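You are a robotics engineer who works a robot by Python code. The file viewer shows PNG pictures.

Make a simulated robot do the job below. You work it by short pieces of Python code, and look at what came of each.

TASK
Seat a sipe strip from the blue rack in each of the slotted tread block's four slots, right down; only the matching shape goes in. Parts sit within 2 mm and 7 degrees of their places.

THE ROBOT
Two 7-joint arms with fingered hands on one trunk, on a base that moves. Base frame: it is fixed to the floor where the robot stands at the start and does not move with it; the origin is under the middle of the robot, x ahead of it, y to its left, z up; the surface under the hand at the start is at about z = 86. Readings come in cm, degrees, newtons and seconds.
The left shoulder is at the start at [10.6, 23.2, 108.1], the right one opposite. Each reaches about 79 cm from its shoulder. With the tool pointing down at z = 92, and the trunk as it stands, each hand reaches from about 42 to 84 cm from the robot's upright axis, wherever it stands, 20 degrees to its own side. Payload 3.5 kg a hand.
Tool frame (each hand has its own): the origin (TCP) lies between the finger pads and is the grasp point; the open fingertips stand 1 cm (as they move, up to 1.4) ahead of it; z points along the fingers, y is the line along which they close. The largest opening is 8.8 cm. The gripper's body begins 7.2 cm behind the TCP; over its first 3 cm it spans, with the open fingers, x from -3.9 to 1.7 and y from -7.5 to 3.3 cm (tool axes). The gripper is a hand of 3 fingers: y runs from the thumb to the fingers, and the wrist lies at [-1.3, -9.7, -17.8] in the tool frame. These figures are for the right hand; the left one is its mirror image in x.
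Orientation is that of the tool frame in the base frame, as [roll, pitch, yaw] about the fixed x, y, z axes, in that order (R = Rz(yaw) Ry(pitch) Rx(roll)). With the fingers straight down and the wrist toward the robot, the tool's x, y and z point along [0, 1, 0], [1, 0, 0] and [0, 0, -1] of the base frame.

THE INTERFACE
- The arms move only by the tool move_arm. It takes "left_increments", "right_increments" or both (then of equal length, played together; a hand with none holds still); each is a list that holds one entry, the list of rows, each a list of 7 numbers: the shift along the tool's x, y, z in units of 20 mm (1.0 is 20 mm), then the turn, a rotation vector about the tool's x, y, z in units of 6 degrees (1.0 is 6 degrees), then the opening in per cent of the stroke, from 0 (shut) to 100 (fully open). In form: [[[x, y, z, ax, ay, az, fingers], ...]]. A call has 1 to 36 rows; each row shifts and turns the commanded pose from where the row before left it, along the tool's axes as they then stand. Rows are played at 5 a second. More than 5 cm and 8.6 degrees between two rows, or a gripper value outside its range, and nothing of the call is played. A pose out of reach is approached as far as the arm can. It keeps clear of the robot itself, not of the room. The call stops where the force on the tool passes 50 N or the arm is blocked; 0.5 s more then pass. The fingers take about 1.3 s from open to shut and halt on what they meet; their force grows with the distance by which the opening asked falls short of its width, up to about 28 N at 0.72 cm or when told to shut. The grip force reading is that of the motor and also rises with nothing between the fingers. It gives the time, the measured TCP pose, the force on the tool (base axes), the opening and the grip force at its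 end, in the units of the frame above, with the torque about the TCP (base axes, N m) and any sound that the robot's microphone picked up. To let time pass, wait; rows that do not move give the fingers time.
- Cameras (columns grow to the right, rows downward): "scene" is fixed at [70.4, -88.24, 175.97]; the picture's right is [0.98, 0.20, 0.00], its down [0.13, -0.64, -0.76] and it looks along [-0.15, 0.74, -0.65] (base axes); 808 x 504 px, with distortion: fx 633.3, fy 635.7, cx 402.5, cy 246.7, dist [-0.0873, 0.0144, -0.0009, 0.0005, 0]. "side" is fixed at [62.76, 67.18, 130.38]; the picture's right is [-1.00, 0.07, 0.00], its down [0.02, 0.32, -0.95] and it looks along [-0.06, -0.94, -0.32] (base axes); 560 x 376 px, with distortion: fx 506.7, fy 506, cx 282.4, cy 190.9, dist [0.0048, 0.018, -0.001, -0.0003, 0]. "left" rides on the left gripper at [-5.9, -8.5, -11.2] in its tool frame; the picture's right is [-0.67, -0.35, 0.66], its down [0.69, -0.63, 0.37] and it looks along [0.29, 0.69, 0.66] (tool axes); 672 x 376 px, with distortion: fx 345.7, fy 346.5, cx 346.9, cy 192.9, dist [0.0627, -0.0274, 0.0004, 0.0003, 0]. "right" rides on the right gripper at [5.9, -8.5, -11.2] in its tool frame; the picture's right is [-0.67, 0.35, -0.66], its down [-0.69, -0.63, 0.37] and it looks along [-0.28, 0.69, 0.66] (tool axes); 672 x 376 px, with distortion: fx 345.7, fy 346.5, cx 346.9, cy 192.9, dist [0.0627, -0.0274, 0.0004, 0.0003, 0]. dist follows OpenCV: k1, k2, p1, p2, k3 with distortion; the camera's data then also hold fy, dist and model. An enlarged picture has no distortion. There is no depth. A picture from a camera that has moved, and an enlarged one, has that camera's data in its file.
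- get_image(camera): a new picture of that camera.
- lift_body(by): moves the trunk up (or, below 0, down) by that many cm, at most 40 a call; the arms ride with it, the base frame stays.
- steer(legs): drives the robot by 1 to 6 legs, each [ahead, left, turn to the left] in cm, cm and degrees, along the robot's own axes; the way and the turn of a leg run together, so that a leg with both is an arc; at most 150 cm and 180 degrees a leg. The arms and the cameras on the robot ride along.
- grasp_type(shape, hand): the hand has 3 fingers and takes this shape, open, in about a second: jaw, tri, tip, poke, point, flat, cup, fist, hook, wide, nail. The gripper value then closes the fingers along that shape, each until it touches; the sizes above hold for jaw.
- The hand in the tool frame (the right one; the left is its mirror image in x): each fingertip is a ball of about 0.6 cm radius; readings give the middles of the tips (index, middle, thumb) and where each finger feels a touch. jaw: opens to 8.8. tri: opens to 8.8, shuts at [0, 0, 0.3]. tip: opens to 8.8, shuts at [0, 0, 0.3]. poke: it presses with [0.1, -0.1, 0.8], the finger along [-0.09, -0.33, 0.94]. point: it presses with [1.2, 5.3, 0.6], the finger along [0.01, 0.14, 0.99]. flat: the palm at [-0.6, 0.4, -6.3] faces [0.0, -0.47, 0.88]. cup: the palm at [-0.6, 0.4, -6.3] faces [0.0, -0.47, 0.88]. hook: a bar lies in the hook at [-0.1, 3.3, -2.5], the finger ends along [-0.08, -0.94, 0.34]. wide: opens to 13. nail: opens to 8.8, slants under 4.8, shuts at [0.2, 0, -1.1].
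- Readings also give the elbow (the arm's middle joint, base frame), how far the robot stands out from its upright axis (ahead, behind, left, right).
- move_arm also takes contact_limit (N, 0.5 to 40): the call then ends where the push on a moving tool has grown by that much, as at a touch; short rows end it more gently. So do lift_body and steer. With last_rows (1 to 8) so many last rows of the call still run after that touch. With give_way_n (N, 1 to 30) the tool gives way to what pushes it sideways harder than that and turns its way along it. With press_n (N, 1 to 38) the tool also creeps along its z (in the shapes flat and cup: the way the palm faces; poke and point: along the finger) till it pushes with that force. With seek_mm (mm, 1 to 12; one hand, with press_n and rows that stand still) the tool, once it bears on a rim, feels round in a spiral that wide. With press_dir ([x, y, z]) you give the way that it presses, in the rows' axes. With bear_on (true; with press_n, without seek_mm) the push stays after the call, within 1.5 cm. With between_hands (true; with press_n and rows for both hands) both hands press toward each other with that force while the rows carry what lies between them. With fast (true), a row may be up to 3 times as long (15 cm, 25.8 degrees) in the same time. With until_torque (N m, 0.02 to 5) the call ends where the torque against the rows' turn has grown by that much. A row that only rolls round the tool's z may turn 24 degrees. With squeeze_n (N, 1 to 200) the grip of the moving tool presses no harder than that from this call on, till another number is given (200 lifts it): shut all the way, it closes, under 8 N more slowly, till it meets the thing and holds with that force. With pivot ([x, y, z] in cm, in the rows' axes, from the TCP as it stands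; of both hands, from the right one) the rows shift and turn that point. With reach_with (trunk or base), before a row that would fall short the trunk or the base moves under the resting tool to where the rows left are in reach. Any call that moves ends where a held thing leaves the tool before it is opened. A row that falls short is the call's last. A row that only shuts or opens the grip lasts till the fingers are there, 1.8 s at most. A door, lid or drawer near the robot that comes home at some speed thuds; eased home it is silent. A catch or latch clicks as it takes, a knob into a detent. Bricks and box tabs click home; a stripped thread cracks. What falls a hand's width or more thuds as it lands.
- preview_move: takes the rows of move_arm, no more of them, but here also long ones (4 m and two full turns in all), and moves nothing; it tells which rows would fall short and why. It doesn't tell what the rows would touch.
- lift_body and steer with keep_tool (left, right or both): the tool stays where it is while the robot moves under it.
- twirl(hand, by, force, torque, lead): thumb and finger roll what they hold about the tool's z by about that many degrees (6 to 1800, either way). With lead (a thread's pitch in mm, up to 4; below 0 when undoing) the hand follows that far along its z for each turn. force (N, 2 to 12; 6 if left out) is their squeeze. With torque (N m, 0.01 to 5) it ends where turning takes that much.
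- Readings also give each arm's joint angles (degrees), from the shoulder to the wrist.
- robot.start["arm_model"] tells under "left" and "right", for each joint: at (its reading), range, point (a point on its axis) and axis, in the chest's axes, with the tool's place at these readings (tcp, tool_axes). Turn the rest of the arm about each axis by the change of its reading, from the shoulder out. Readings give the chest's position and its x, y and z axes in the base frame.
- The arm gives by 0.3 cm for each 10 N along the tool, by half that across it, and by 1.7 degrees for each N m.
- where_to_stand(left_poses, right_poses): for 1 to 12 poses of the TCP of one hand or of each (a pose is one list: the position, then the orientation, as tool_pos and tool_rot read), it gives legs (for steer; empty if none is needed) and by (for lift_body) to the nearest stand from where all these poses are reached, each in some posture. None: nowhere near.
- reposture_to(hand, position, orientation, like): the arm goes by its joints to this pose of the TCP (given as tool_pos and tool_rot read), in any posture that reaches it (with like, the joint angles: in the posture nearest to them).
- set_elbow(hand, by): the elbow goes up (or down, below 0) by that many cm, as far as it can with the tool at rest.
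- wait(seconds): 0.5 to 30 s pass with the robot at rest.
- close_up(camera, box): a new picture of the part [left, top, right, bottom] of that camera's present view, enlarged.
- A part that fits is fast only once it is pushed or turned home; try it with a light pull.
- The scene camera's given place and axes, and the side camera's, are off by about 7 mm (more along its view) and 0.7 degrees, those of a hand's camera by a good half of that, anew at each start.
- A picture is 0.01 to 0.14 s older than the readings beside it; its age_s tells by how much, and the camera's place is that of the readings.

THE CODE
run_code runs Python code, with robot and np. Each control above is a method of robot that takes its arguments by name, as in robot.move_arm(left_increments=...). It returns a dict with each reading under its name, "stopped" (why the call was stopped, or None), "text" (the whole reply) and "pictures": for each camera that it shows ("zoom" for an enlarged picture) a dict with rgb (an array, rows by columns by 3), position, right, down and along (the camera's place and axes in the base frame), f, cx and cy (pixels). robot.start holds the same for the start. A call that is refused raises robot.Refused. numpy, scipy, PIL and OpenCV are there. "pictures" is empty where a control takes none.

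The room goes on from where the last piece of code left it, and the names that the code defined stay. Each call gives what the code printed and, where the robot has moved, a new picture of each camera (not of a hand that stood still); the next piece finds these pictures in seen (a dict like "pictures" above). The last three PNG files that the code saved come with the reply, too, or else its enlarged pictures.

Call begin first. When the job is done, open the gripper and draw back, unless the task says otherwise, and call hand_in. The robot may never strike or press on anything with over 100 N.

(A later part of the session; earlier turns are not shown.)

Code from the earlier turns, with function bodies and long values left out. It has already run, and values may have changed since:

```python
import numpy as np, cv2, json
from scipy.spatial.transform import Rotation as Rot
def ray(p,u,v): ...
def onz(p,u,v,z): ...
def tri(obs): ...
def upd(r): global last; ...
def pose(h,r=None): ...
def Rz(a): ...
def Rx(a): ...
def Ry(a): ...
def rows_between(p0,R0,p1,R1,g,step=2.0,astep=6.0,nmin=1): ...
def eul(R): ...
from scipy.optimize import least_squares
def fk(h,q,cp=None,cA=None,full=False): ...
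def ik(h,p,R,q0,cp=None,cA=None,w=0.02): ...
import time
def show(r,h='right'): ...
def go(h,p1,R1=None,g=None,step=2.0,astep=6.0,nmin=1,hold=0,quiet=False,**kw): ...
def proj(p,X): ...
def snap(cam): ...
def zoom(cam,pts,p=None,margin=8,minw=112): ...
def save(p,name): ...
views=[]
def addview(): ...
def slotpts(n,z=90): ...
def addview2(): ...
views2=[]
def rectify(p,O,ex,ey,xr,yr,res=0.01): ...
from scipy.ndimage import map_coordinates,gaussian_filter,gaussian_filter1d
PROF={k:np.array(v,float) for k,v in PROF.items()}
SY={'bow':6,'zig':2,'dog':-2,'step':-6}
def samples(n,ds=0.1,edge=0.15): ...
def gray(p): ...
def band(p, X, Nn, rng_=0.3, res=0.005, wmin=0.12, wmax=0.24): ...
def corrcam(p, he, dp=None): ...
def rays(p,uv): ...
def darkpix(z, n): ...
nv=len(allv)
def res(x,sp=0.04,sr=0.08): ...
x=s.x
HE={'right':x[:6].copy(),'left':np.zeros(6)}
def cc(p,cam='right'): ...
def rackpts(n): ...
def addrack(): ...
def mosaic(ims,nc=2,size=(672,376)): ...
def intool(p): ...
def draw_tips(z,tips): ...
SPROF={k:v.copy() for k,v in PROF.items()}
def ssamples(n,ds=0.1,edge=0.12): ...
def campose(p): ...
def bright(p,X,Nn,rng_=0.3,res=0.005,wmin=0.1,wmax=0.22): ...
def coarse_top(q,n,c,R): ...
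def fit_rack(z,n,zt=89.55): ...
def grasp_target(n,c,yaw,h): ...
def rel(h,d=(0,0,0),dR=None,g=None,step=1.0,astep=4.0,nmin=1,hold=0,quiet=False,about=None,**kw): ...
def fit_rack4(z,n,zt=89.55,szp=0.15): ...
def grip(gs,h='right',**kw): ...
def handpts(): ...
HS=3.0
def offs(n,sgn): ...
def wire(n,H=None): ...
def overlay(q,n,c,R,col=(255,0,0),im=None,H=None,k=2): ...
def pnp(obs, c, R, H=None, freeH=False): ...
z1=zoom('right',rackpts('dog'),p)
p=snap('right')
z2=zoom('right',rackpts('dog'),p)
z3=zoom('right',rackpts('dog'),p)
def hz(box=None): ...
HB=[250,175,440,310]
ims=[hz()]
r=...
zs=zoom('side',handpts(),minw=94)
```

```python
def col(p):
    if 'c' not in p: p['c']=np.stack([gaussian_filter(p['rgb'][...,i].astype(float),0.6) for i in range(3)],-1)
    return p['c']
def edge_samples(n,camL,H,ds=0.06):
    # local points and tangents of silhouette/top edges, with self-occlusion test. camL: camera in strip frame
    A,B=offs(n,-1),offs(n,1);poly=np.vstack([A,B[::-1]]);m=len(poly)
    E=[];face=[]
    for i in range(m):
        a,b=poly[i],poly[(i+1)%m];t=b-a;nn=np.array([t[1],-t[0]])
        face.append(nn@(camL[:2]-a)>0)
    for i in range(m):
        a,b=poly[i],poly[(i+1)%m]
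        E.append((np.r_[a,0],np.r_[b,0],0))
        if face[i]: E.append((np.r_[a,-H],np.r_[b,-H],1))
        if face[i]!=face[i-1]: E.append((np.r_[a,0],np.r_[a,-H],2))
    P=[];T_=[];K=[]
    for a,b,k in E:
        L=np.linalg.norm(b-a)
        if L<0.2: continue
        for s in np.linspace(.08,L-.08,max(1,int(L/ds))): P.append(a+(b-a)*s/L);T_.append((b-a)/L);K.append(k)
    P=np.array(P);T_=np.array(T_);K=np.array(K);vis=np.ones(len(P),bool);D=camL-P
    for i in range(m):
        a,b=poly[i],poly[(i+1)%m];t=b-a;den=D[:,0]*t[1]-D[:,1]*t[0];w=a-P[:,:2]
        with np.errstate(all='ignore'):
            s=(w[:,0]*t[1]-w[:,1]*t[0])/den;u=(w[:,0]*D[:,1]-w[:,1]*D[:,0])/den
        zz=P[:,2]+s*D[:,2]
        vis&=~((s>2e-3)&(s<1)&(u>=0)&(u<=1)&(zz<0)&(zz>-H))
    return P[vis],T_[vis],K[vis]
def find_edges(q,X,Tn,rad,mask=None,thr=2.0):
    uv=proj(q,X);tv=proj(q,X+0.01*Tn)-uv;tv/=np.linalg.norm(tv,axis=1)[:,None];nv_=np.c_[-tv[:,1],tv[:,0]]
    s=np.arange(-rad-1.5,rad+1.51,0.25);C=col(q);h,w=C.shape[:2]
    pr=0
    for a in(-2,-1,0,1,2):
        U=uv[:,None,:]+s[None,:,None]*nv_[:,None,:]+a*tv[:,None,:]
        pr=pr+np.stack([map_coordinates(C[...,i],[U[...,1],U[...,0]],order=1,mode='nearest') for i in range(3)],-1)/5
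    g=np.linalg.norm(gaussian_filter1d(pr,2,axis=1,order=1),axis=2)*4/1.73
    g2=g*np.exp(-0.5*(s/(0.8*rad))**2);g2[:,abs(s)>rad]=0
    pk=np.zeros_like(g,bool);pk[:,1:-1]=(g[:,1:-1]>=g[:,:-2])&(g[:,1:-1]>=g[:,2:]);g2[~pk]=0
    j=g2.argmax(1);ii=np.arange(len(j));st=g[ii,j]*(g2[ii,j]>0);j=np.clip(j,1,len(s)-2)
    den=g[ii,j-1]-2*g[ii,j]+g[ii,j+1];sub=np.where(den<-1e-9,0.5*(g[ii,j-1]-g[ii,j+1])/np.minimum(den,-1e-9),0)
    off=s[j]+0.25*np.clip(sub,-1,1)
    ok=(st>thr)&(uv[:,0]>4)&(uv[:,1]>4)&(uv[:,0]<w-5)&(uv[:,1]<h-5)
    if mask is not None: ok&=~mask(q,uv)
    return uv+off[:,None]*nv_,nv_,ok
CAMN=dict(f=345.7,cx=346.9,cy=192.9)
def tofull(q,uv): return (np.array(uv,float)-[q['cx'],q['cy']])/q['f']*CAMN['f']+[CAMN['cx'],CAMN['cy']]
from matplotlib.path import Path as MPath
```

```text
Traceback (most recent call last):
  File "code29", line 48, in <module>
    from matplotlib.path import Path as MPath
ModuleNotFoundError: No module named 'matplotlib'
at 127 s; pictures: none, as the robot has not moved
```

```python
zH=ims[-1]
def inpoly(poly,pts): return np.array([cv2.pointPolygonTest(poly.astype(np.float32),(float(a),float(b)),False)>=0 for a,b in pts])
THUMB=tofull(zH,np.array([(520,520),(530,420),(600,372),(690,350),(735,370),(900,380),(1344,300),(1344,756),(830,700),(750,655),(690,610),(620,610),(550,575)])/2)
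def thumbmask(q,uv): return inpoly(THUMB,tofull(q,uv))
def fit_strip(cams,n,c,R,rads=(6,4,2.5,2),H=None,freeH=False,zmin=None,prior=None):
    # cams: list of (camera, mask, weight); zmin: ignore points lower than this (function of the 3D points)
    H=H or HS;c=np.array(c,float);R=R.copy()
    for rad in rads:
        D=[]
        for q,mask,wt in cams:
            P,T_,K=edge_samples(n,R.T@(q['position']-c),H)
            X=c+P@R.T;uv,nv_,ok=find_edges(q,X,T_@R.T,rad,mask)
            if zmin is not None: ok&=zmin(X)
            D.append((q,P[ok]/[1,1,H],uv[ok],nv_[ok],wt,K[ok]))
        def f(v):
            Rr=Rot.from_rotvec(v[3:6]).as_matrix()@R;h=v[6] if freeH else H
            e=[wt*((proj(q,v[:3]+(P*[1,1,h])@Rr.T)-uv)*nv_).sum(1) for q,P,uv,nv_,wt,K in D]
            if prior is not None: e.append(prior(v[:3],Rr))
            return np.concatenate(e)
        s=least_squares(f,np.r_[c,0,0,0,[H] if freeH else []],loss='cauchy',f_scale=max(0.6,rad/4))
        c=s.x[:3];R=Rot.from_rotvec(s.x[3:6]).as_matrix()@R
        if freeH: H=s.x[6]
    cov=np.linalg.inv(s.jac.T@s.jac)*0.6**2;sd=np.sqrt(np.diag(cov));sd[3:6]=np.degrees(sd[3:6])
    return c,R,dict(H=H,n=[np.bincount(d[5],minlength=3).tolist() for d in D],mad=round(float(np.median(abs(s.fun))),2),sd=sd),D
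q=intool(zH);A=offs('dog',-1);V=SPROF['dog']
k=lambda u,v:((u+.5)/2-.5,(v+.5)/2-.5)
obs=[(q,(*V[0],0),k(505,62)),(q,(*V[1],0),k(555,118)),(q,(*V[2],0),k(605,273))]+[(q,(*A[i],-1),k(*uv)) for i,uv in enumerate([(312,212),(361,262),(405,408),(695,686)])]
RI=np.diag([-1.,1,-1])
c,R,H,e=pnp(obs,np.array([0.3,0.5,-0.7]),RI,freeH=True);print(c,eul(RI@R),H,e)
c,R,info,D=fit_strip([(q,thumbmask,1)],'dog',c,R,H=H,freeH=True);print(c,eul(RI@R),info)
c2,R2,info,D=fit_strip([(q,thumbmask,1)],'dog',c,R,H=3.0);print(c2,eul(RI@R2),info)
def showfit(q,n,c,R,D=None,H=None):
    im=overlay(q,n,c,R,H=H)
    if D is not None:
        for uv in D[2]: cv2.circle(im,tuple(int(round(v*16)) for v in (uv+.5)*2-.5),14,(0,255,0),-1,cv2.LINE_AA,4)
    return im
save(showfit(q,'dog',c2,R2,D[0]),'m0')
```

```text
[ 0.305  0.624 -0.597] [-6.268432368943954, -3.436265348487949, -4.62600795323686] 2.5139265621972258 [-2.297 -0.447  0.441  0.06   1.629  0.315  0.427  0.515  0.724 -0.153 -0.187 -0.476 -0.758  0.199]
[ 0.335  0.595 -0.648] [-7.358878310569953, -2.979769931820408, -4.269558838526086] {'H': np.float64(2.501503655037935), 'n': [[89, 71, 52]], 'mad': 0.14, 'sd': array([0.005, 0.013, 0.015, 0.302, 0.168, 0.113, 0.014])}
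[ 0.327  0.619 -0.617] [-7.875621281430551, -2.8947750654654834, -4.419276917268556] {'H': 3.0, 'n': [[89, 48, 59]], 'mad': 0.18, 'sd': array([0.004, 0.013, 0.015, 0.108, 0.104, 0.152])}
at 127 s; pictures: m0.png
```

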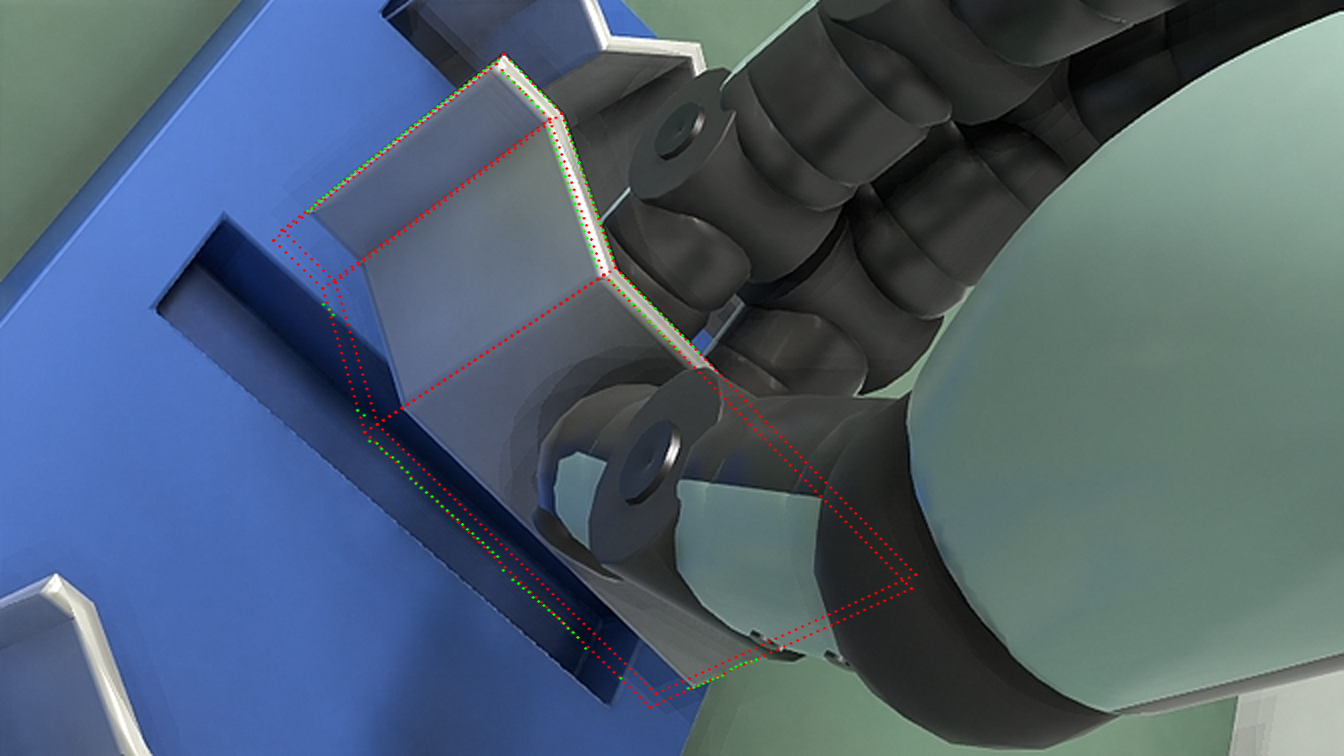

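```python
HS=2.5
cI,RIh,info,D=fit_strip([(q,thumbmask,1)],'dog',c,R);print(cI,eul(RI@RIh),info)
def res2(v): return res(np.r_[v[:10],1,1,v[10:]],0.07,0.08)
s=least_squares(res2,np.r_[x[:10],x[12:]],loss='soft_l1');print(s.x[:10])
BC=s.x[6:9].copy();BR=Rz(s.x[9]);print('he change',s.x[:6]-HE['right'])
def slot_target(n,h): return BC+BR@np.array([0,SY[n],h+HS])   # strip top centre when its bottom is h over the slot mouth
def tool_for(n,h,cI,RIh,dxy=(0,0)):
    Rt=BR@RIh.T;return slot_target(n,h)+BR@np.r_[dxy,0]-Rt@cI,Rt
t,Rt=tool_for('dog',1.5,cI,RIh);print(t,eul(Rt))
r=rel('right',[0,0,5],step=1.0)
if not r['stopped']: r=go('right',t+[0,0,2],Rt,step=1.2,astep=3)
if not r['stopped']: r=go('right',t,Rt,step=0.5,hold=2,contact_limit=4)
print(r.get('right_touch'))
save(hz(),'m0')
```

```text
[ 0.335  0.595 -0.647] [-7.39119480205939, -2.9668896900272617, -4.265944453243616] {'H': 2.5, 'n': [[89, 71, 52]], 'mad': 0.13, 'sd': array([0.004, 0.013, 0.014, 0.105, 0.098, 0.112])}
[-0.151  0.145  0.263 -0.095 -0.117  0.054 55.335 10.009 89.979  4.874]
he change [ 0.038 -0.017  0.043 -0.02   0.016  0.047]
[55.888  7.569 93.246] [172.40213309205495, -2.3851862107855766, -170.51006871506914]
stop None | pos [70.46, -10.22, 95.8] rot [-179.9, 0.0, -176.5] F [0.1, 0.3, -0.1] T [-0.01, 0.02, 0.0] w 0.43 gf 5.6 q [85.6, 44.1, -40.3, 72.2, -111.9, 106.6, 97.5]
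stop None | pos [56.0, 7.66, 95.46] rot [172.4, -2.4, -170.7] F [-0.2, 0.4, -0.1] T [0.01, 0.0, -0.02] w 0.43 gf 5.4 q [79.7, 26.3, -38.0, 98.0, -119.3, 96.2, 131.0]
stop None | pos [55.78, 7.64, 93.14] rot [172.4, -2.5, -170.9] F [-0.1, 0.0, 0.1] T [0.0, -0.03, 0.0] w 0.39 gf 5.0 q [77.1, 26.1, -39.2, 98.8, -120.3, 94.3, 130.6]
[[0.69, 0.32, 0.1], [-0.84, 0.17, 0.11], [-0.03, 0.03, 0.21]]
at 134 s; pictures: scene, right, side, m0.png
```

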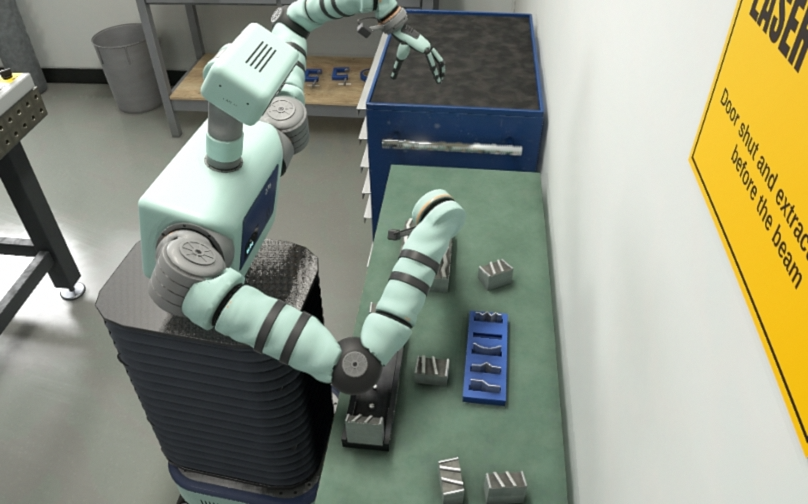

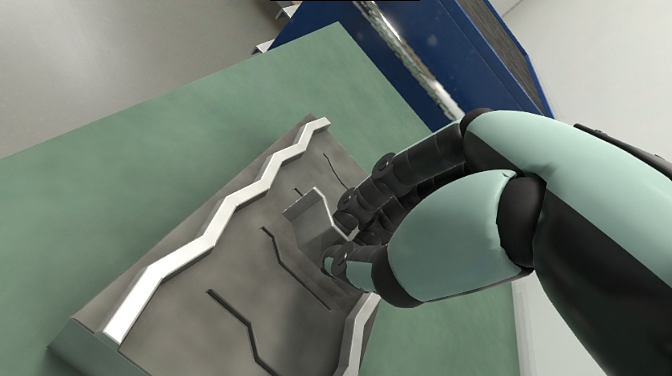

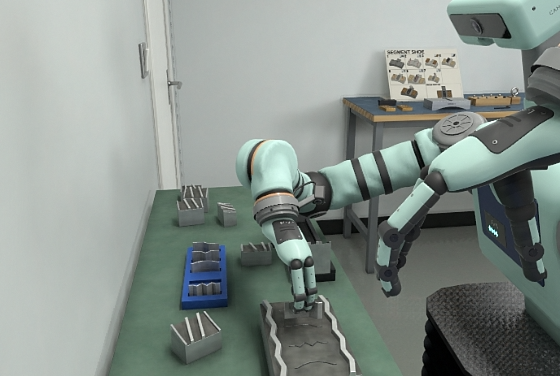

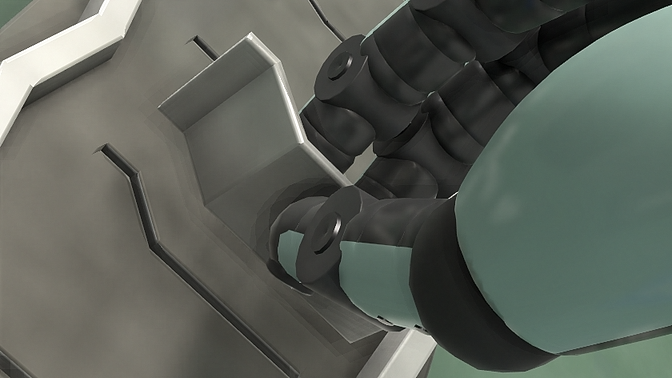

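```python
HE['right']=s.x[:6].copy();DPS=s.x[10:].reshape(nv,6)
fulls=[corrcam(v[0],HE['right'],DPS[i]) for i,v in enumerate(views+views2)]
ims=[]
for i in (0,4,5,7):
    ims.append(rectify(fulls[i],BC+[0,0,0.65],BR[:,0],BR[:,1],(-6,6),(-10,10),0.025))
save(np.hstack(ims[:3]),'m0')
```

```text
at 134 s; pictures: m0.png
```

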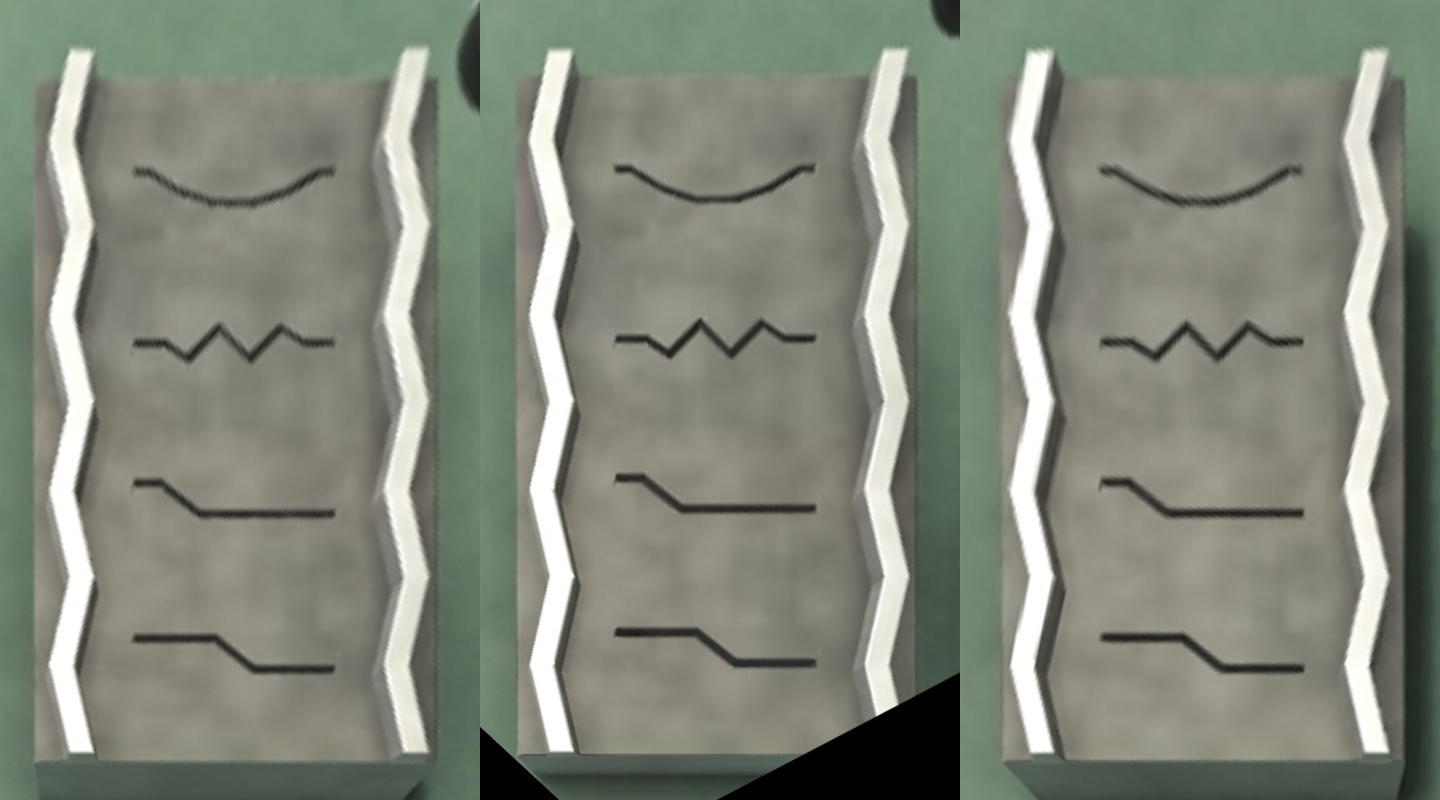

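```python
def rib_samples(par,ds=0.25):
    xl,xr,amp,per,y0,zr=par;P=[];N=[]
    for x0_ in(xl,xr):
        V=np.array([(x0_+amp*(1 if i%2==0 else -1),y0+per*(4-i)) for i in range(9)])
        for a,b in zip(V[:-1],V[1:]):
            L=np.linalg.norm(b-a);t=(b-a)/L
            for s_ in np.linspace(0.16,0.84,7): P.append([*(a+(b-a)*s_),zr]);N.append([-t[1],t[0],0])
    return np.array(P),np.array(N)
RP=np.array([-4.2,4.16,0.24,2.2,0,0.65])
RO=[]
for q in fulls:
    P,N=rib_samples(RP);X=BC+P@BR.T;Nn=N@BR.T
    b=bright(q,X,Nn,0.55,res=0.01,wmin=0.5,wmax=0.7);ok=np.isfinite(b[:,0])&(b[:,2]>3)
    RO.append((q,ok,proj(q,X[ok]+Nn[ok]*b[ok,:1])));print(ok.sum(),np.median(b[ok,1]))
def fr(par):
    P,N=rib_samples(par);o=[]
    for q,ok,uv in RO:
        d=rays(q,uv);X=q['position']+d*((BC[2]+par[5]-q['position'][2])/d[:,2:]);o.append((((X-BC)@BR-P[ok])*N[ok]).sum(1)/0.02)
    return np.concatenate(o)
sr=least_squares(fr,RP,loss='cauchy');RP=sr.x;print(RP,np.median(abs(sr.fun))*.02)
def slotmodel(names):
    P=[];N=[]
    for n in names:
        a,b=samples(n);P.append(np.c_[a+[0,SY[n]],np.zeros(len(a))]);N.append(np.c_[b,np.zeros(len(a))])
    return (np.vstack(P),np.vstack(N)) if P else (np.zeros((0,3)),np.zeros((0,3)))
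HAND=np.array([(328,262),(322,250),(332,235),(335,205),(375,160),(470,100),(672,100),(672,376),(480,376),(400,315),(345,292),(322,275)],float)
def locate(pics,free,cam='right',excl=None,dp0=None,sp=0.15,sr=0.15,handmask=HAND,r0=0.25):
    # correction of the camera pose that puts the block at BC,BR
    dp=np.zeros(6) if dp0 is None else dp0.copy();Ps,Ns=slotmodel(free);Pr,Nr=rib_samples(RP)
    for it,(rs,tol) in enumerate([(r0+0.1,r0),(0.18,0.07),(0.16,0.04)]):
        O=[]
        for z in pics:
            q=corrcam(z,HE[cam],dp)
            for P,N,kind in((Ps,Ns,0),(Pr,Nr,1)):
                if not len(P): continue
                X=BC+P@BR.T;Nn=N@BR.T;uv=proj(q,X);h,w=q['rgb'].shape[:2]
                ok=(uv[:,0]>3)&(uv[:,1]>3)&(uv[:,0]<w-3)&(uv[:,1]<h-3)
                uf=tofull(q,uv) if 'dist' not in q else uv
                if handmask is not None: ok&=~inpoly(handmask,uf)
                if excl is not None: ok&=~inpoly(excl,uf)
                X=X[ok];Nn=Nn[ok]
                if not len(X): continue
                gray(z);q['g']=z['g']
                if kind==0: b=band(q,X,Nn,rs);ok=np.isfinite(b[:,0])&(b[:,2]>0.012)
                else: b=bright(q,X,Nn,rs+0.25,res=0.01,wmin=0.52,wmax=0.68);ok=np.isfinite(b[:,0])&(b[:,2]>3)
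                ok&=abs(np.nan_to_num(b[:,0],nan=9))<tol
                if ok.sum(): O.append((z,X[ok],Nn[ok],proj(q,X[ok]+Nn[ok]*b[ok,:1]),kind))
        def f(v):
            o=[]
            for z,X,Nn,uv,kind in O:
                q=corrcam(z,HE[cam],v);d=rays(q,uv);Y=q['position']+d*((X[:,2:]-q['position'][2])/d[:,2:])
                o.append(((Y-X)*Nn).sum(1)/(0.015 if kind==0 else 0.025))
            return np.r_[np.concatenate(o),v/[sp,sp,sp,sr,sr,sr]]
        s_=least_squares(f,dp,loss='cauchy',f_scale=3 if it==0 else 1);dp=s_.x
    return dp,dict(n=[(k,len(X)) for z,X,Nn,uv,k in O],mad=round(float(np.median(abs(s_.fun)))*0.02,4))
FREE=['bow','zig','dog','step']
def stripbox(q,n,c,R,m=3):
    pts=np.array([c+R@a for e in wire(n) for a in e]);uv=tofull(q,proj(q,pts));h=cv2.convexHull(uv.astype(np.float32))[:,0,:]
    ce=h.mean(0);d=h-ce;return h+m*d/np.linalg.norm(d,axis=1)[:,None]
def measure(n,cI,RIh,verbose=True,zmin=None,rads=(8,5,3,2)):
    z1=hz([252,178,408,302]) ;z2=hz([120,110,400,376]);z3=hz([170,225,350,376])
    q=intool(z1);cI,RIh,info,D=fit_strip([(q,thumbmask,1)],n,cI,RIh,rads=rads,zmin=zmin)
    dp,li=locate([z1,z2,z3],FREE,excl=stripbox(q,n,cI,RIh))
    qw=corrcam(z1,HE['right'],dp)
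    Cw=np.c_[qw['right'],qw['down'],qw['along']];Ct=np.c_[q['right'],q['down'],q['along']]
    tR=Cw@Ct.T;tp=qw['position']-tR@q['position']
    cw=tp+tR@cI;Rw=tR@RIh
    bot=BR.T@(cw+Rw@[0,0,-HS]-BC)-[0,SY[n],0];ang=np.degrees(Rot.from_matrix(BR.T@Rw).as_rotvec())
    if verbose: print('in hand',cI,np.round(eul(RI@RIh),2),info['n'],info['mad'],'| loc',dp,li,'\n   bottom rel slot',bot,'ang',ang)
    return dict(cI=cI,RI=RIh,tp=tp,tR=tR,cw=cw,Rw=Rw,bot=bot,ang=ang,qw=qw,q=q,D=D,z1=z1,z2=z2,dp=dp,n=n)
def showm(m):
    im=showfit(m['q'],m['n'],m['cI'],m['RI'],m['D'][0])
    V=PROF[m['n']]
    for a,b in zip(V[:-1],V[1:]):
        for t in np.linspace(0,1,12):
            uv=proj(m['qw'],BC+BR@np.r_[a+(b-a)*t+[0,SY[m['n']]],0])[0]
            cv2.circle(im,tuple(int(round(v*16)) for v in (uv+.5)*2-.5),16,(0,255,255),-1,cv2.LINE_AA,4)
    return im
t0=time.time();M=measure('dog',cI,RIh);print(time.time()-t0,M['z1']['rgb'].shape,M['z1']['f'])
save(showm(M),'m0')
```

```text
112 0.6100000000000005
104 0.6000000000000005
81 0.6000000000000005
111 0.6100000000000005
108 0.6000000000000005
112 0.6000000000000005
109 0.6000000000000005
112 0.6000000000000005
[-4.228  4.143  0.248  2.193 -0.017  0.653] 0.009873691063646788
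in hand [ 0.246  0.677 -0.561] [-5.5  -4.28 -4.71] [[87, 67, 53]] 0.38 | loc [ 0.128  0.017  0.172 -0.055  0.069  0.065] {'n': [(0, 51), (1, 7), (0, 106), (1, 67), (0, 83), (1, 22)], 'mad': 0.0064} 
   bottom rel slot [0.017 0.31  1.353] ang [ 1.745 -0.948 -0.955]
4.940858840942383 (378, 672, 3) 1061.2
at 134 s; pictures: m0.png
```

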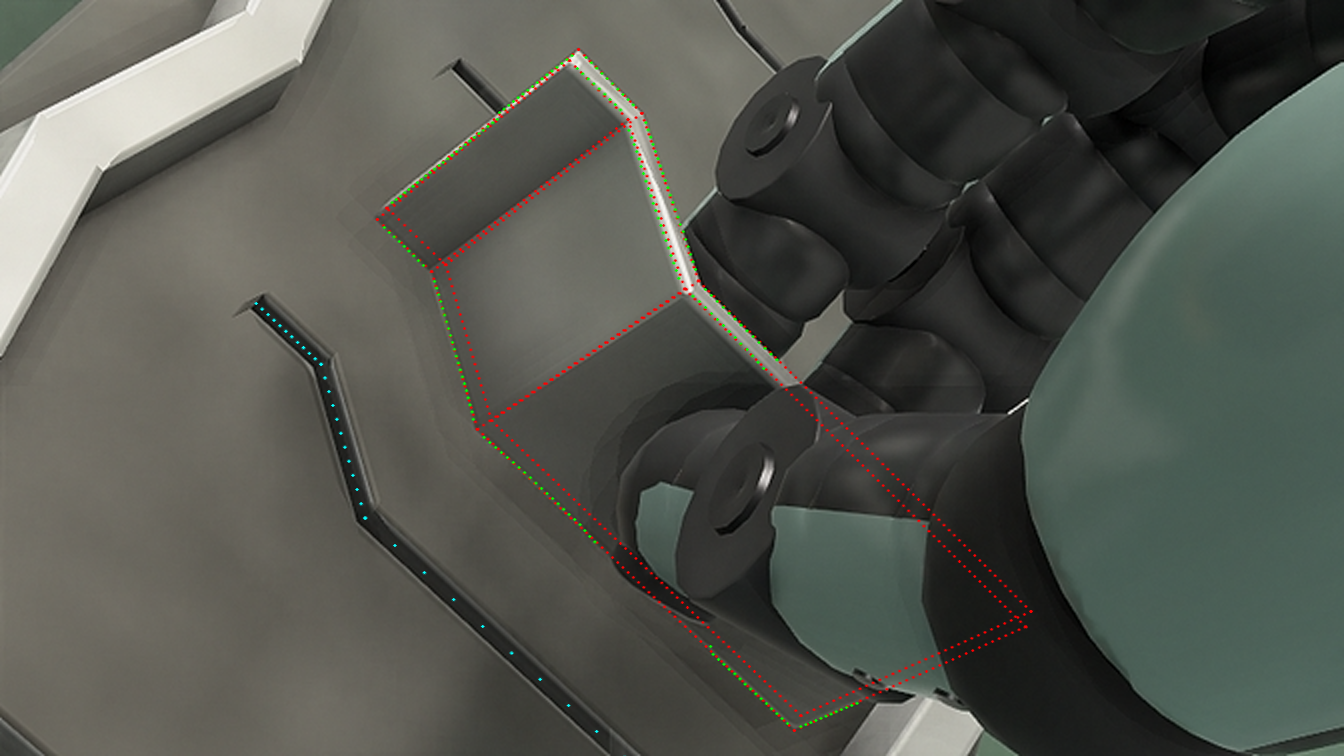

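```python
HE['side']=np.zeros(6)
def sz(box): return robot.close_up(camera='side',box=box)['pictures']['zoom']
s1=sz([255,295,365,369]);s2=sz([262,320,356,376]);s3=sz([262,280,356,343])
def drawblock(q,k=2):
    im=cv2.resize(q['rgb'],None,fx=k,fy=k,interpolation=cv2.INTER_CUBIC)
    P=np.vstack([slotmodel(['bow','zig','dog','step'])[0][::2],rib_samples(RP)[0]])
    for uv in proj(q,BC+P@BR.T): cv2.circle(im,tuple(int(round(v*16)) for v in (uv+.5)*k-.5),16,(255,0,0),-1,cv2.LINE_AA,4)
    return im
print(s1['f'],s2['f'],s1['rgb'].shape)
save(drawblock(s1),'m0');save(s3,'m1')
```

```text
2566.7 3017.6 (375, 560, 3)
at 134 s; pictures: m0.png, m1.png
```

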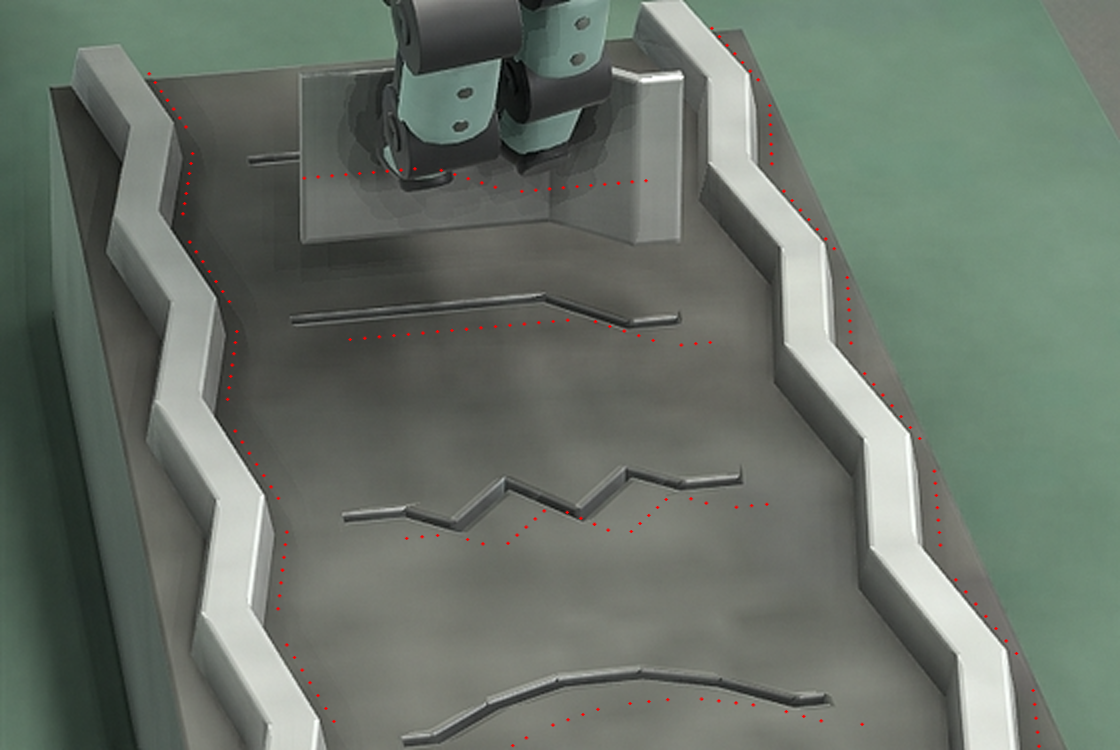

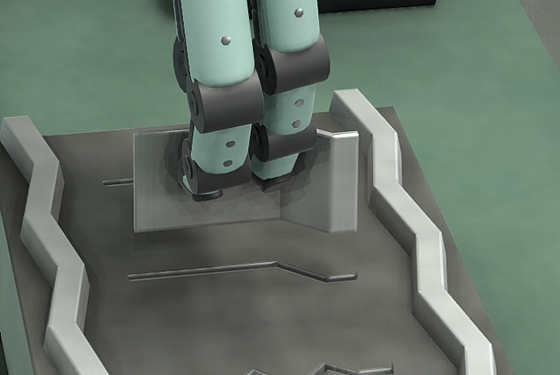

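```python
pts=[('dog',(-2.6,.4),(680,318)),('dog',(-1.9,.4),(630,322)),('dog',(-.9,-.4),(544,297)),('dog',(2.6,-.4),(291,319)),
('zig',(-2.6,0),(741,478)),('zig',(-1.8,0),(684,483)),('zig',(-1.2,-.4),(626,470)),('zig',(-.4,.4),(580,514)),('zig',(.4,-.4),(505,481)),('zig',(1.2,.4),(457,526)),('zig',(1.8,0),(407,511)),('zig',(2.6,0),(343,516)),
('bow',(-2.6,.4),(829,698)),('bow',(2.6,.4),(403,740)),('bow',(-.5,-.4),(640,672)),('bow',(.5,-.4),(556,681))]
XS=np.array([BC+BR@np.array([a,b+SY[n],0.04]) for n,(a,b),uv in pts]);US=np.array([k(*uv) for n,ab,uv in pts])
fs=lambda v:np.r_[(proj(corrcam(s1,np.zeros(6),v),XS)-US).ravel(),v/[.7,.7,.7,.7,.7,.7]]
ss=least_squares(fs,np.zeros(6));print(ss.x,np.abs(ss.fun[:-6]).mean())
dpS,li=locate([s1,s2,s3],[],cam='side',dp0=ss.x,sp=.7,sr=.7,handmask=None,r0=0.15);print(dpS,li)
print((proj(corrcam(s1,np.zeros(6),dpS),XS)-US).mean(0))
save(drawblock(corrcam(s1,np.zeros(6),dpS)),'m0')
qs=corrcam(s3,np.zeros(6),dpS)
save(overlay(qs,'dog',M['cw'],M['Rw']),'m1')
```

```text
[-0.806  0.147 -0.166  0.04  -0.173  0.138] 0.5277044788537877
[-0.663 -0.069 -0.53  -0.138  0.063  0.09 ] {'n': [(1, 105), (1, 73), (1, 72)], 'mad': 0.0038}
[-1.032  2.686]
at 134 s; pictures: m0.png, m1.png
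```

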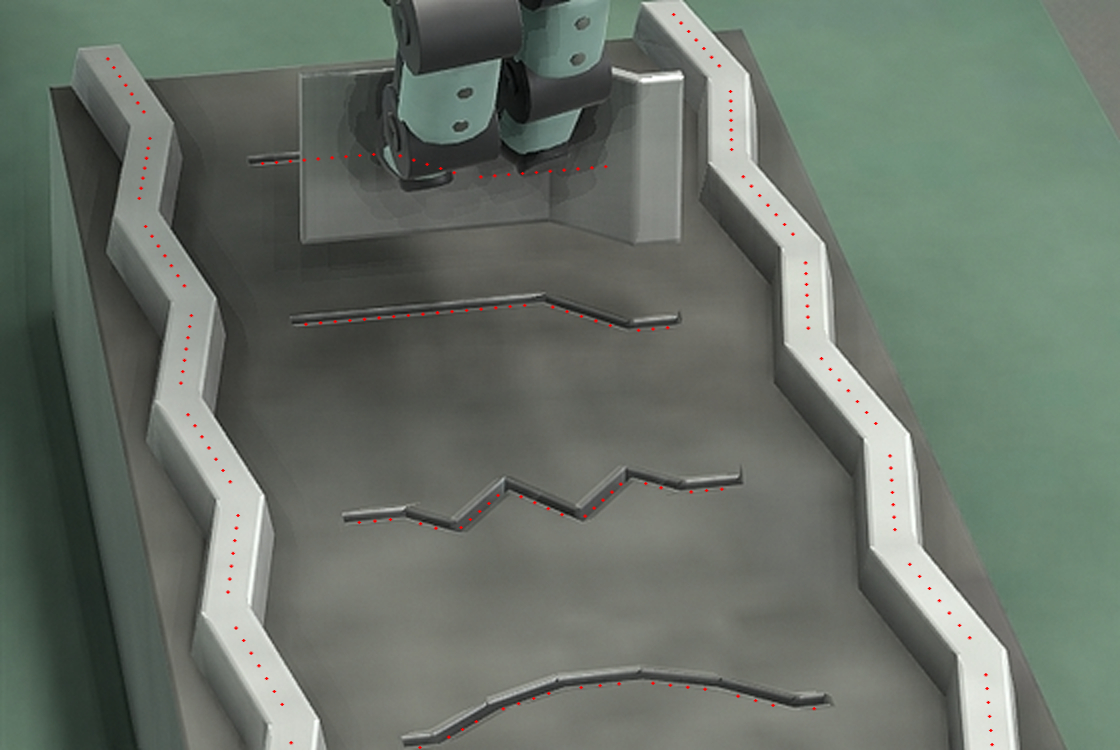

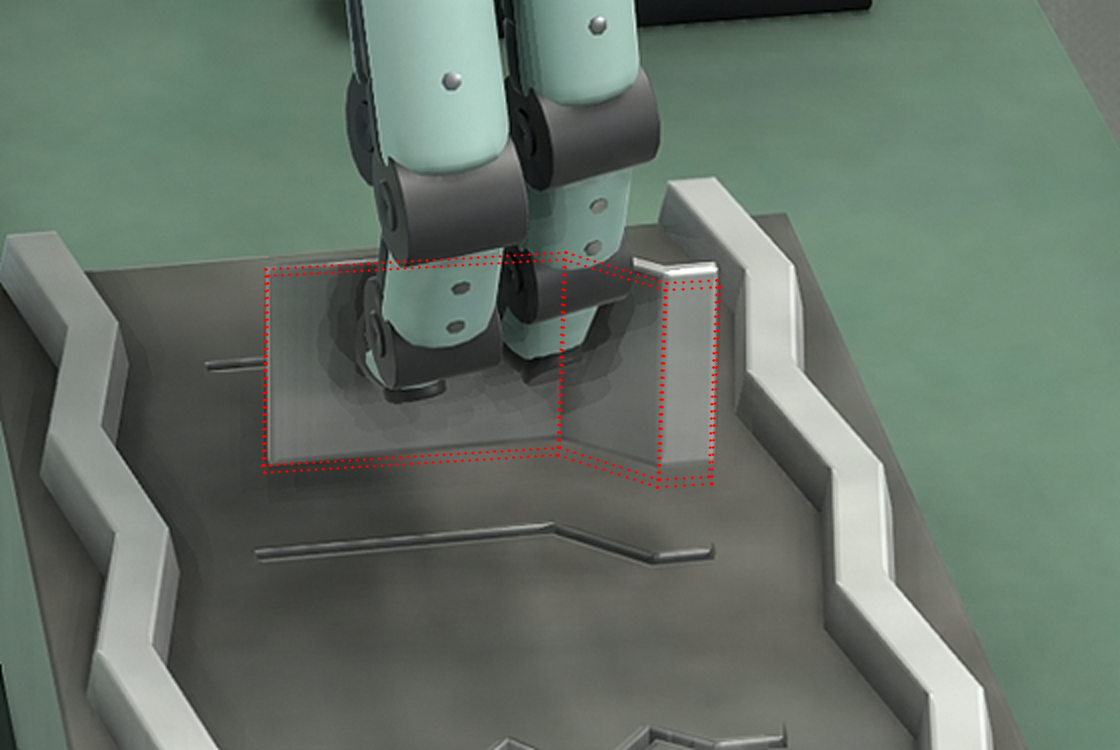

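```python
Pr,Nr=rib_samples(RP);RS=[]
for z in (s1,s3):
    q_=corrcam(z,np.zeros(6),dpS);X=BC+Pr@BR.T;Nn=Nr@BR.T
    b=bright(q_,X,Nn,0.45,res=0.01,wmin=0.52,wmax=0.68);ok=np.isfinite(b[:,0])&(b[:,2]>3)&(abs(np.nan_to_num(b[:,0],nan=9))<.05)
    RS.append((z,X[ok],Nn[ok],proj(q_,X[ok]+Nn[ok]*b[ok,:1])))
def fs2(v):
    o=[(proj(corrcam(s1,np.zeros(6),v[:6]),XS)-US).ravel()/0.6,v[:6]/.7,v[6:]/0.05]
    for z,X,Nn,uv in RS:
        q_=corrcam(z,np.zeros(6),v[:6]);X=X+v[6:];d=rays(q_,uv);Y=q_['position']+d*((X[:,2:]-q_['position'][2])/d[:,2:]);o.append(((Y-X)*Nn).sum(1)/0.03)
    return np.concatenate(o)
ss=least_squares(fs2,np.r_[dpS,0,0,0]);print(ss.x);dpS=ss.x[:6]
print((proj(corrcam(s1,np.zeros(6),dpS),XS)-US).mean(0),(proj(corrcam(s1,np.zeros(6),dpS),XS)-US).std(0))
PS0=snap('side')
def sidezoom(c):
    return corrcam(zoom('side',[c+[0,0,-1.6]],PS0,minw=94),np.zeros(6),dpS)
def sidemask_for(tp,tR):
    pts=np.array([tp+tR@np.array([a,b,c_]) for a in(-1.5,1.55) for b,c_ in((0.3,1.0),(1.6,1.0),(0.3,-3),(3.5,-3))])
    def m(q,uv):
        h=cv2.convexHull(proj(q,pts).astype(np.float32))[:,0,:];return inpoly(h,uv)
    return m
def measure2(n,cI,RIh,verbose=True,rads=(9,6,4,2.5,2),zcut=None):
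    z1=hz([252,178,408,302]) ;z2=hz([120,110,400,376]);z3=hz([170,225,350,376])
    q=intool(z1)
    dp,li=locate([z1,z2,z3],FREE,excl=stripbox(q,n,cI,RIh,5))
    qw=corrcam(z1,HE['right'],dp)
    Cw=np.c_[qw['right'],qw['down'],qw['along']];Ct=np.c_[q['right'],q['down'],q['along']]
    tR=Cw@Ct.T;tp=qw['position']-tR@q['position']
    cw=tp+tR@cI;Rw=tR@RIh
    qs=sidezoom(cw)
    zmin=None if zcut is None else (lambda X:X[:,2]>BC[2]+zcut)
    cw,Rw,info,D=fit_strip([(qw,thumbmask,1),(qs,sidemask_for(tp,tR),1.3)],n,cw,Rw,rads=rads,zmin=zmin)
    cI=tR.T@(cw-tp);RIh=tR.T@Rw
    bot=BR.T@(cw+Rw@[0,0,-HS]-BC)-[0,SY[n],0];ang=np.degrees(Rot.from_matrix(BR.T@Rw).as_rotvec())
    if verbose: print('in hand',cI,np.round(eul(RI@RIh),2),info['n'],info['mad'],'| loc',dp,li['mad'],'\n   bottom rel slot',bot,'ang',ang,'tp',tp)
    return dict(cI=cI,RI=RIh,tp=tp,tR=tR,cw=cw,Rw=Rw,bot=bot,ang=ang,qw=qw,q=q,qs=qs,D=D,z1=z1,z2=z2,dp=dp,n=n)
def showm2(m): 
    save(showm(m),'m0');save(showfit(m['qs'],m['n'],m['cw'],m['Rw'],m['D'][1]),'m1')
M=measure2('dog',M['cI'],M['RI']);showm2(M)
```

```text
[-0.748  0.054 -0.569 -0.179 -0.05   0.134  0.035  0.058 -0.031]
[-0.012  0.014] [1.046 0.378]
in hand [ 0.233  0.606 -0.639] [-5.24 -3.15 -3.67] [[82, 67, 53], [37, 62, 82]] 0.38 | loc [ 0.129  0.016  0.171 -0.049  0.069  0.071] 0.0042 
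   bottom rel slot [-0.006  0.245  1.42 ] ang [2.081 0.055 0.202] tp [55.767  7.691 93.174]
at 134 s; pictures: m0.png, m1.png
```

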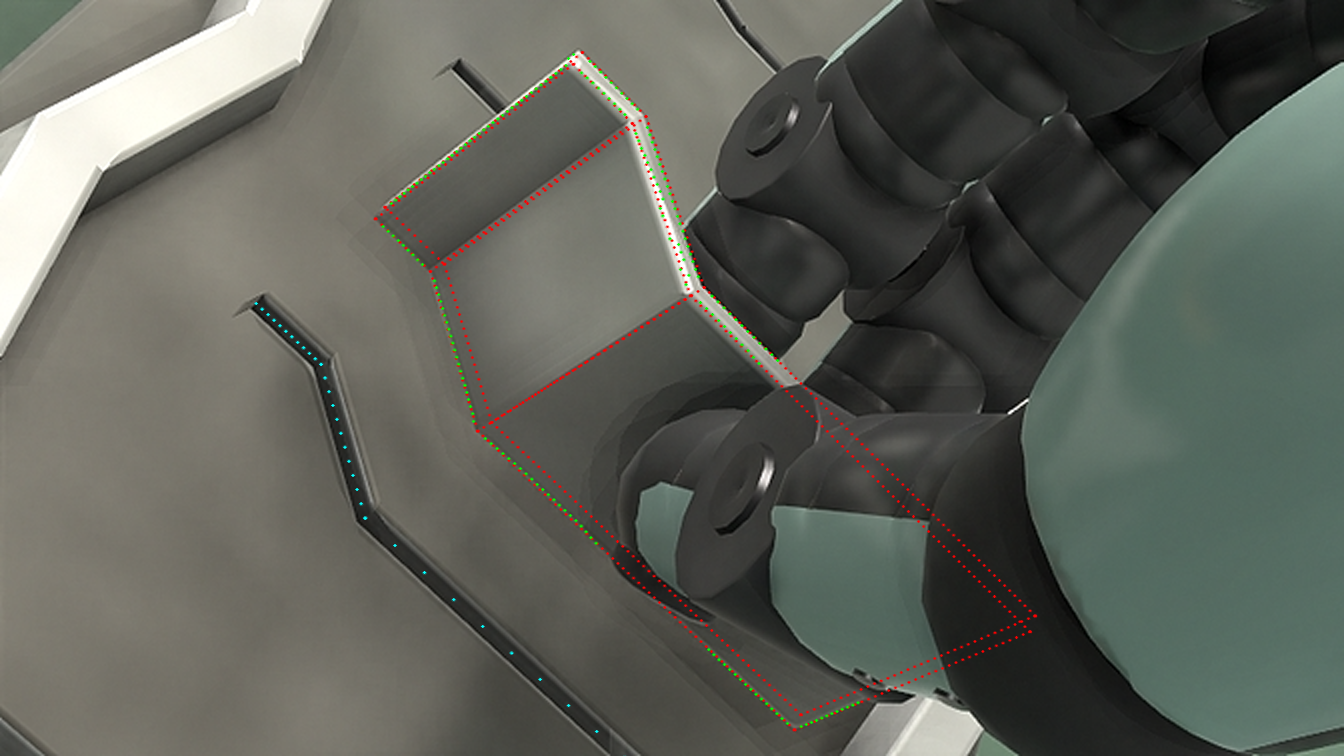

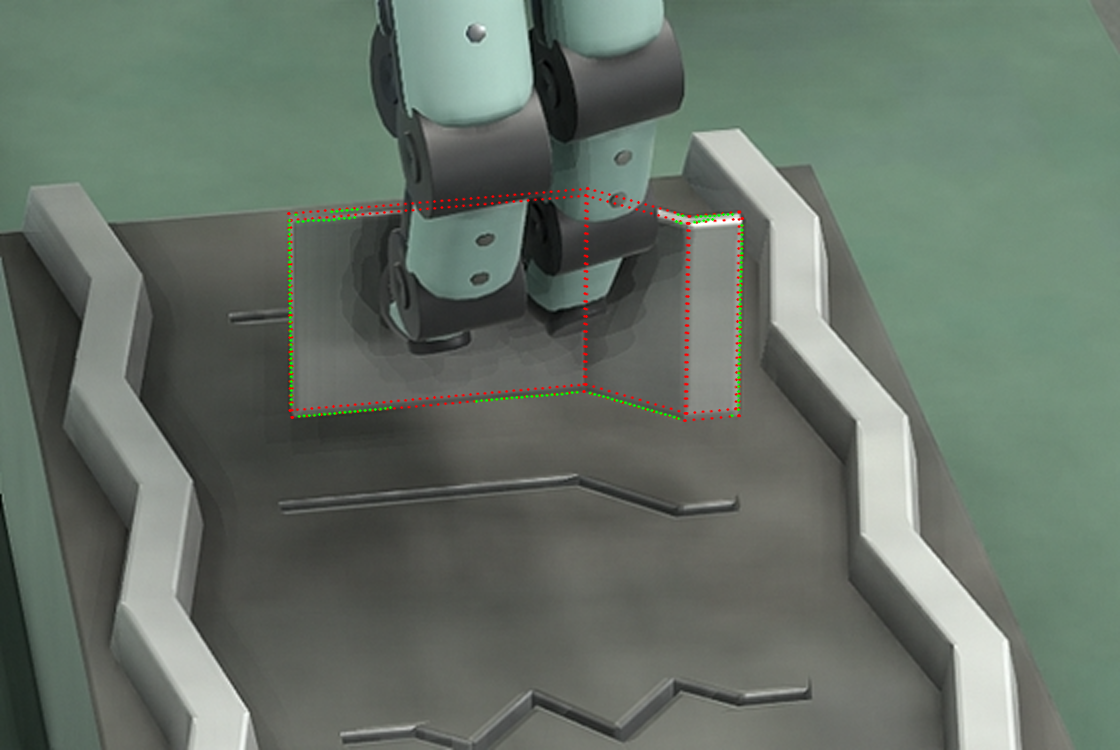

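```python
def correct(M,h,dxy=(0,0),gain=1.0,rgain=1.0,step=0.4,**kw):
    dR=Rot.from_rotvec(-rgain*BR@np.radians(M['ang'])).as_matrix()
    b=M['cw']+M['Rw']@[0,0,-HS]
    d=BR@((np.r_[dxy,h]-M['bot'])*[gain,gain,1])
    d=d+(dR-np.eye(3))@(M['tp']-b)
    kw.setdefault('hold',3)
    r=rel('right',d,dR,step=step,astep=2,quiet=True,**kw)
    print('->',r['stopped'],'meanF',r.get('right_mean force'),'T',r['right_ft_torque'],'w',r['right_grip_width'],r['right_grasp_force'])
    return r
r=correct(M,0.45,contact_limit=3)
M=measure2('dog',M['cI'],M['RI']);showm2(M)
```

```text
-> None meanF [0.35, 0.05, -0.3] T [-0.02, -0.04, 0.04] w 0.32 5.9
in hand [ 0.208  0.604 -0.618] [-6.31 -1.57 -4.47] [[78, 74, 55], [47, 43, 82]] 0.3 | loc [-0.031  0.072 -0.067 -0.147  0.02  -0.029] 0.0038 
   bottom rel slot [-0.041 -0.007  0.451] ang [-0.997  1.623 -0.36 ] tp [55.791  7.548 92.246]
at 136 s; pictures: scene, right, side, m0.png, m1.png
```

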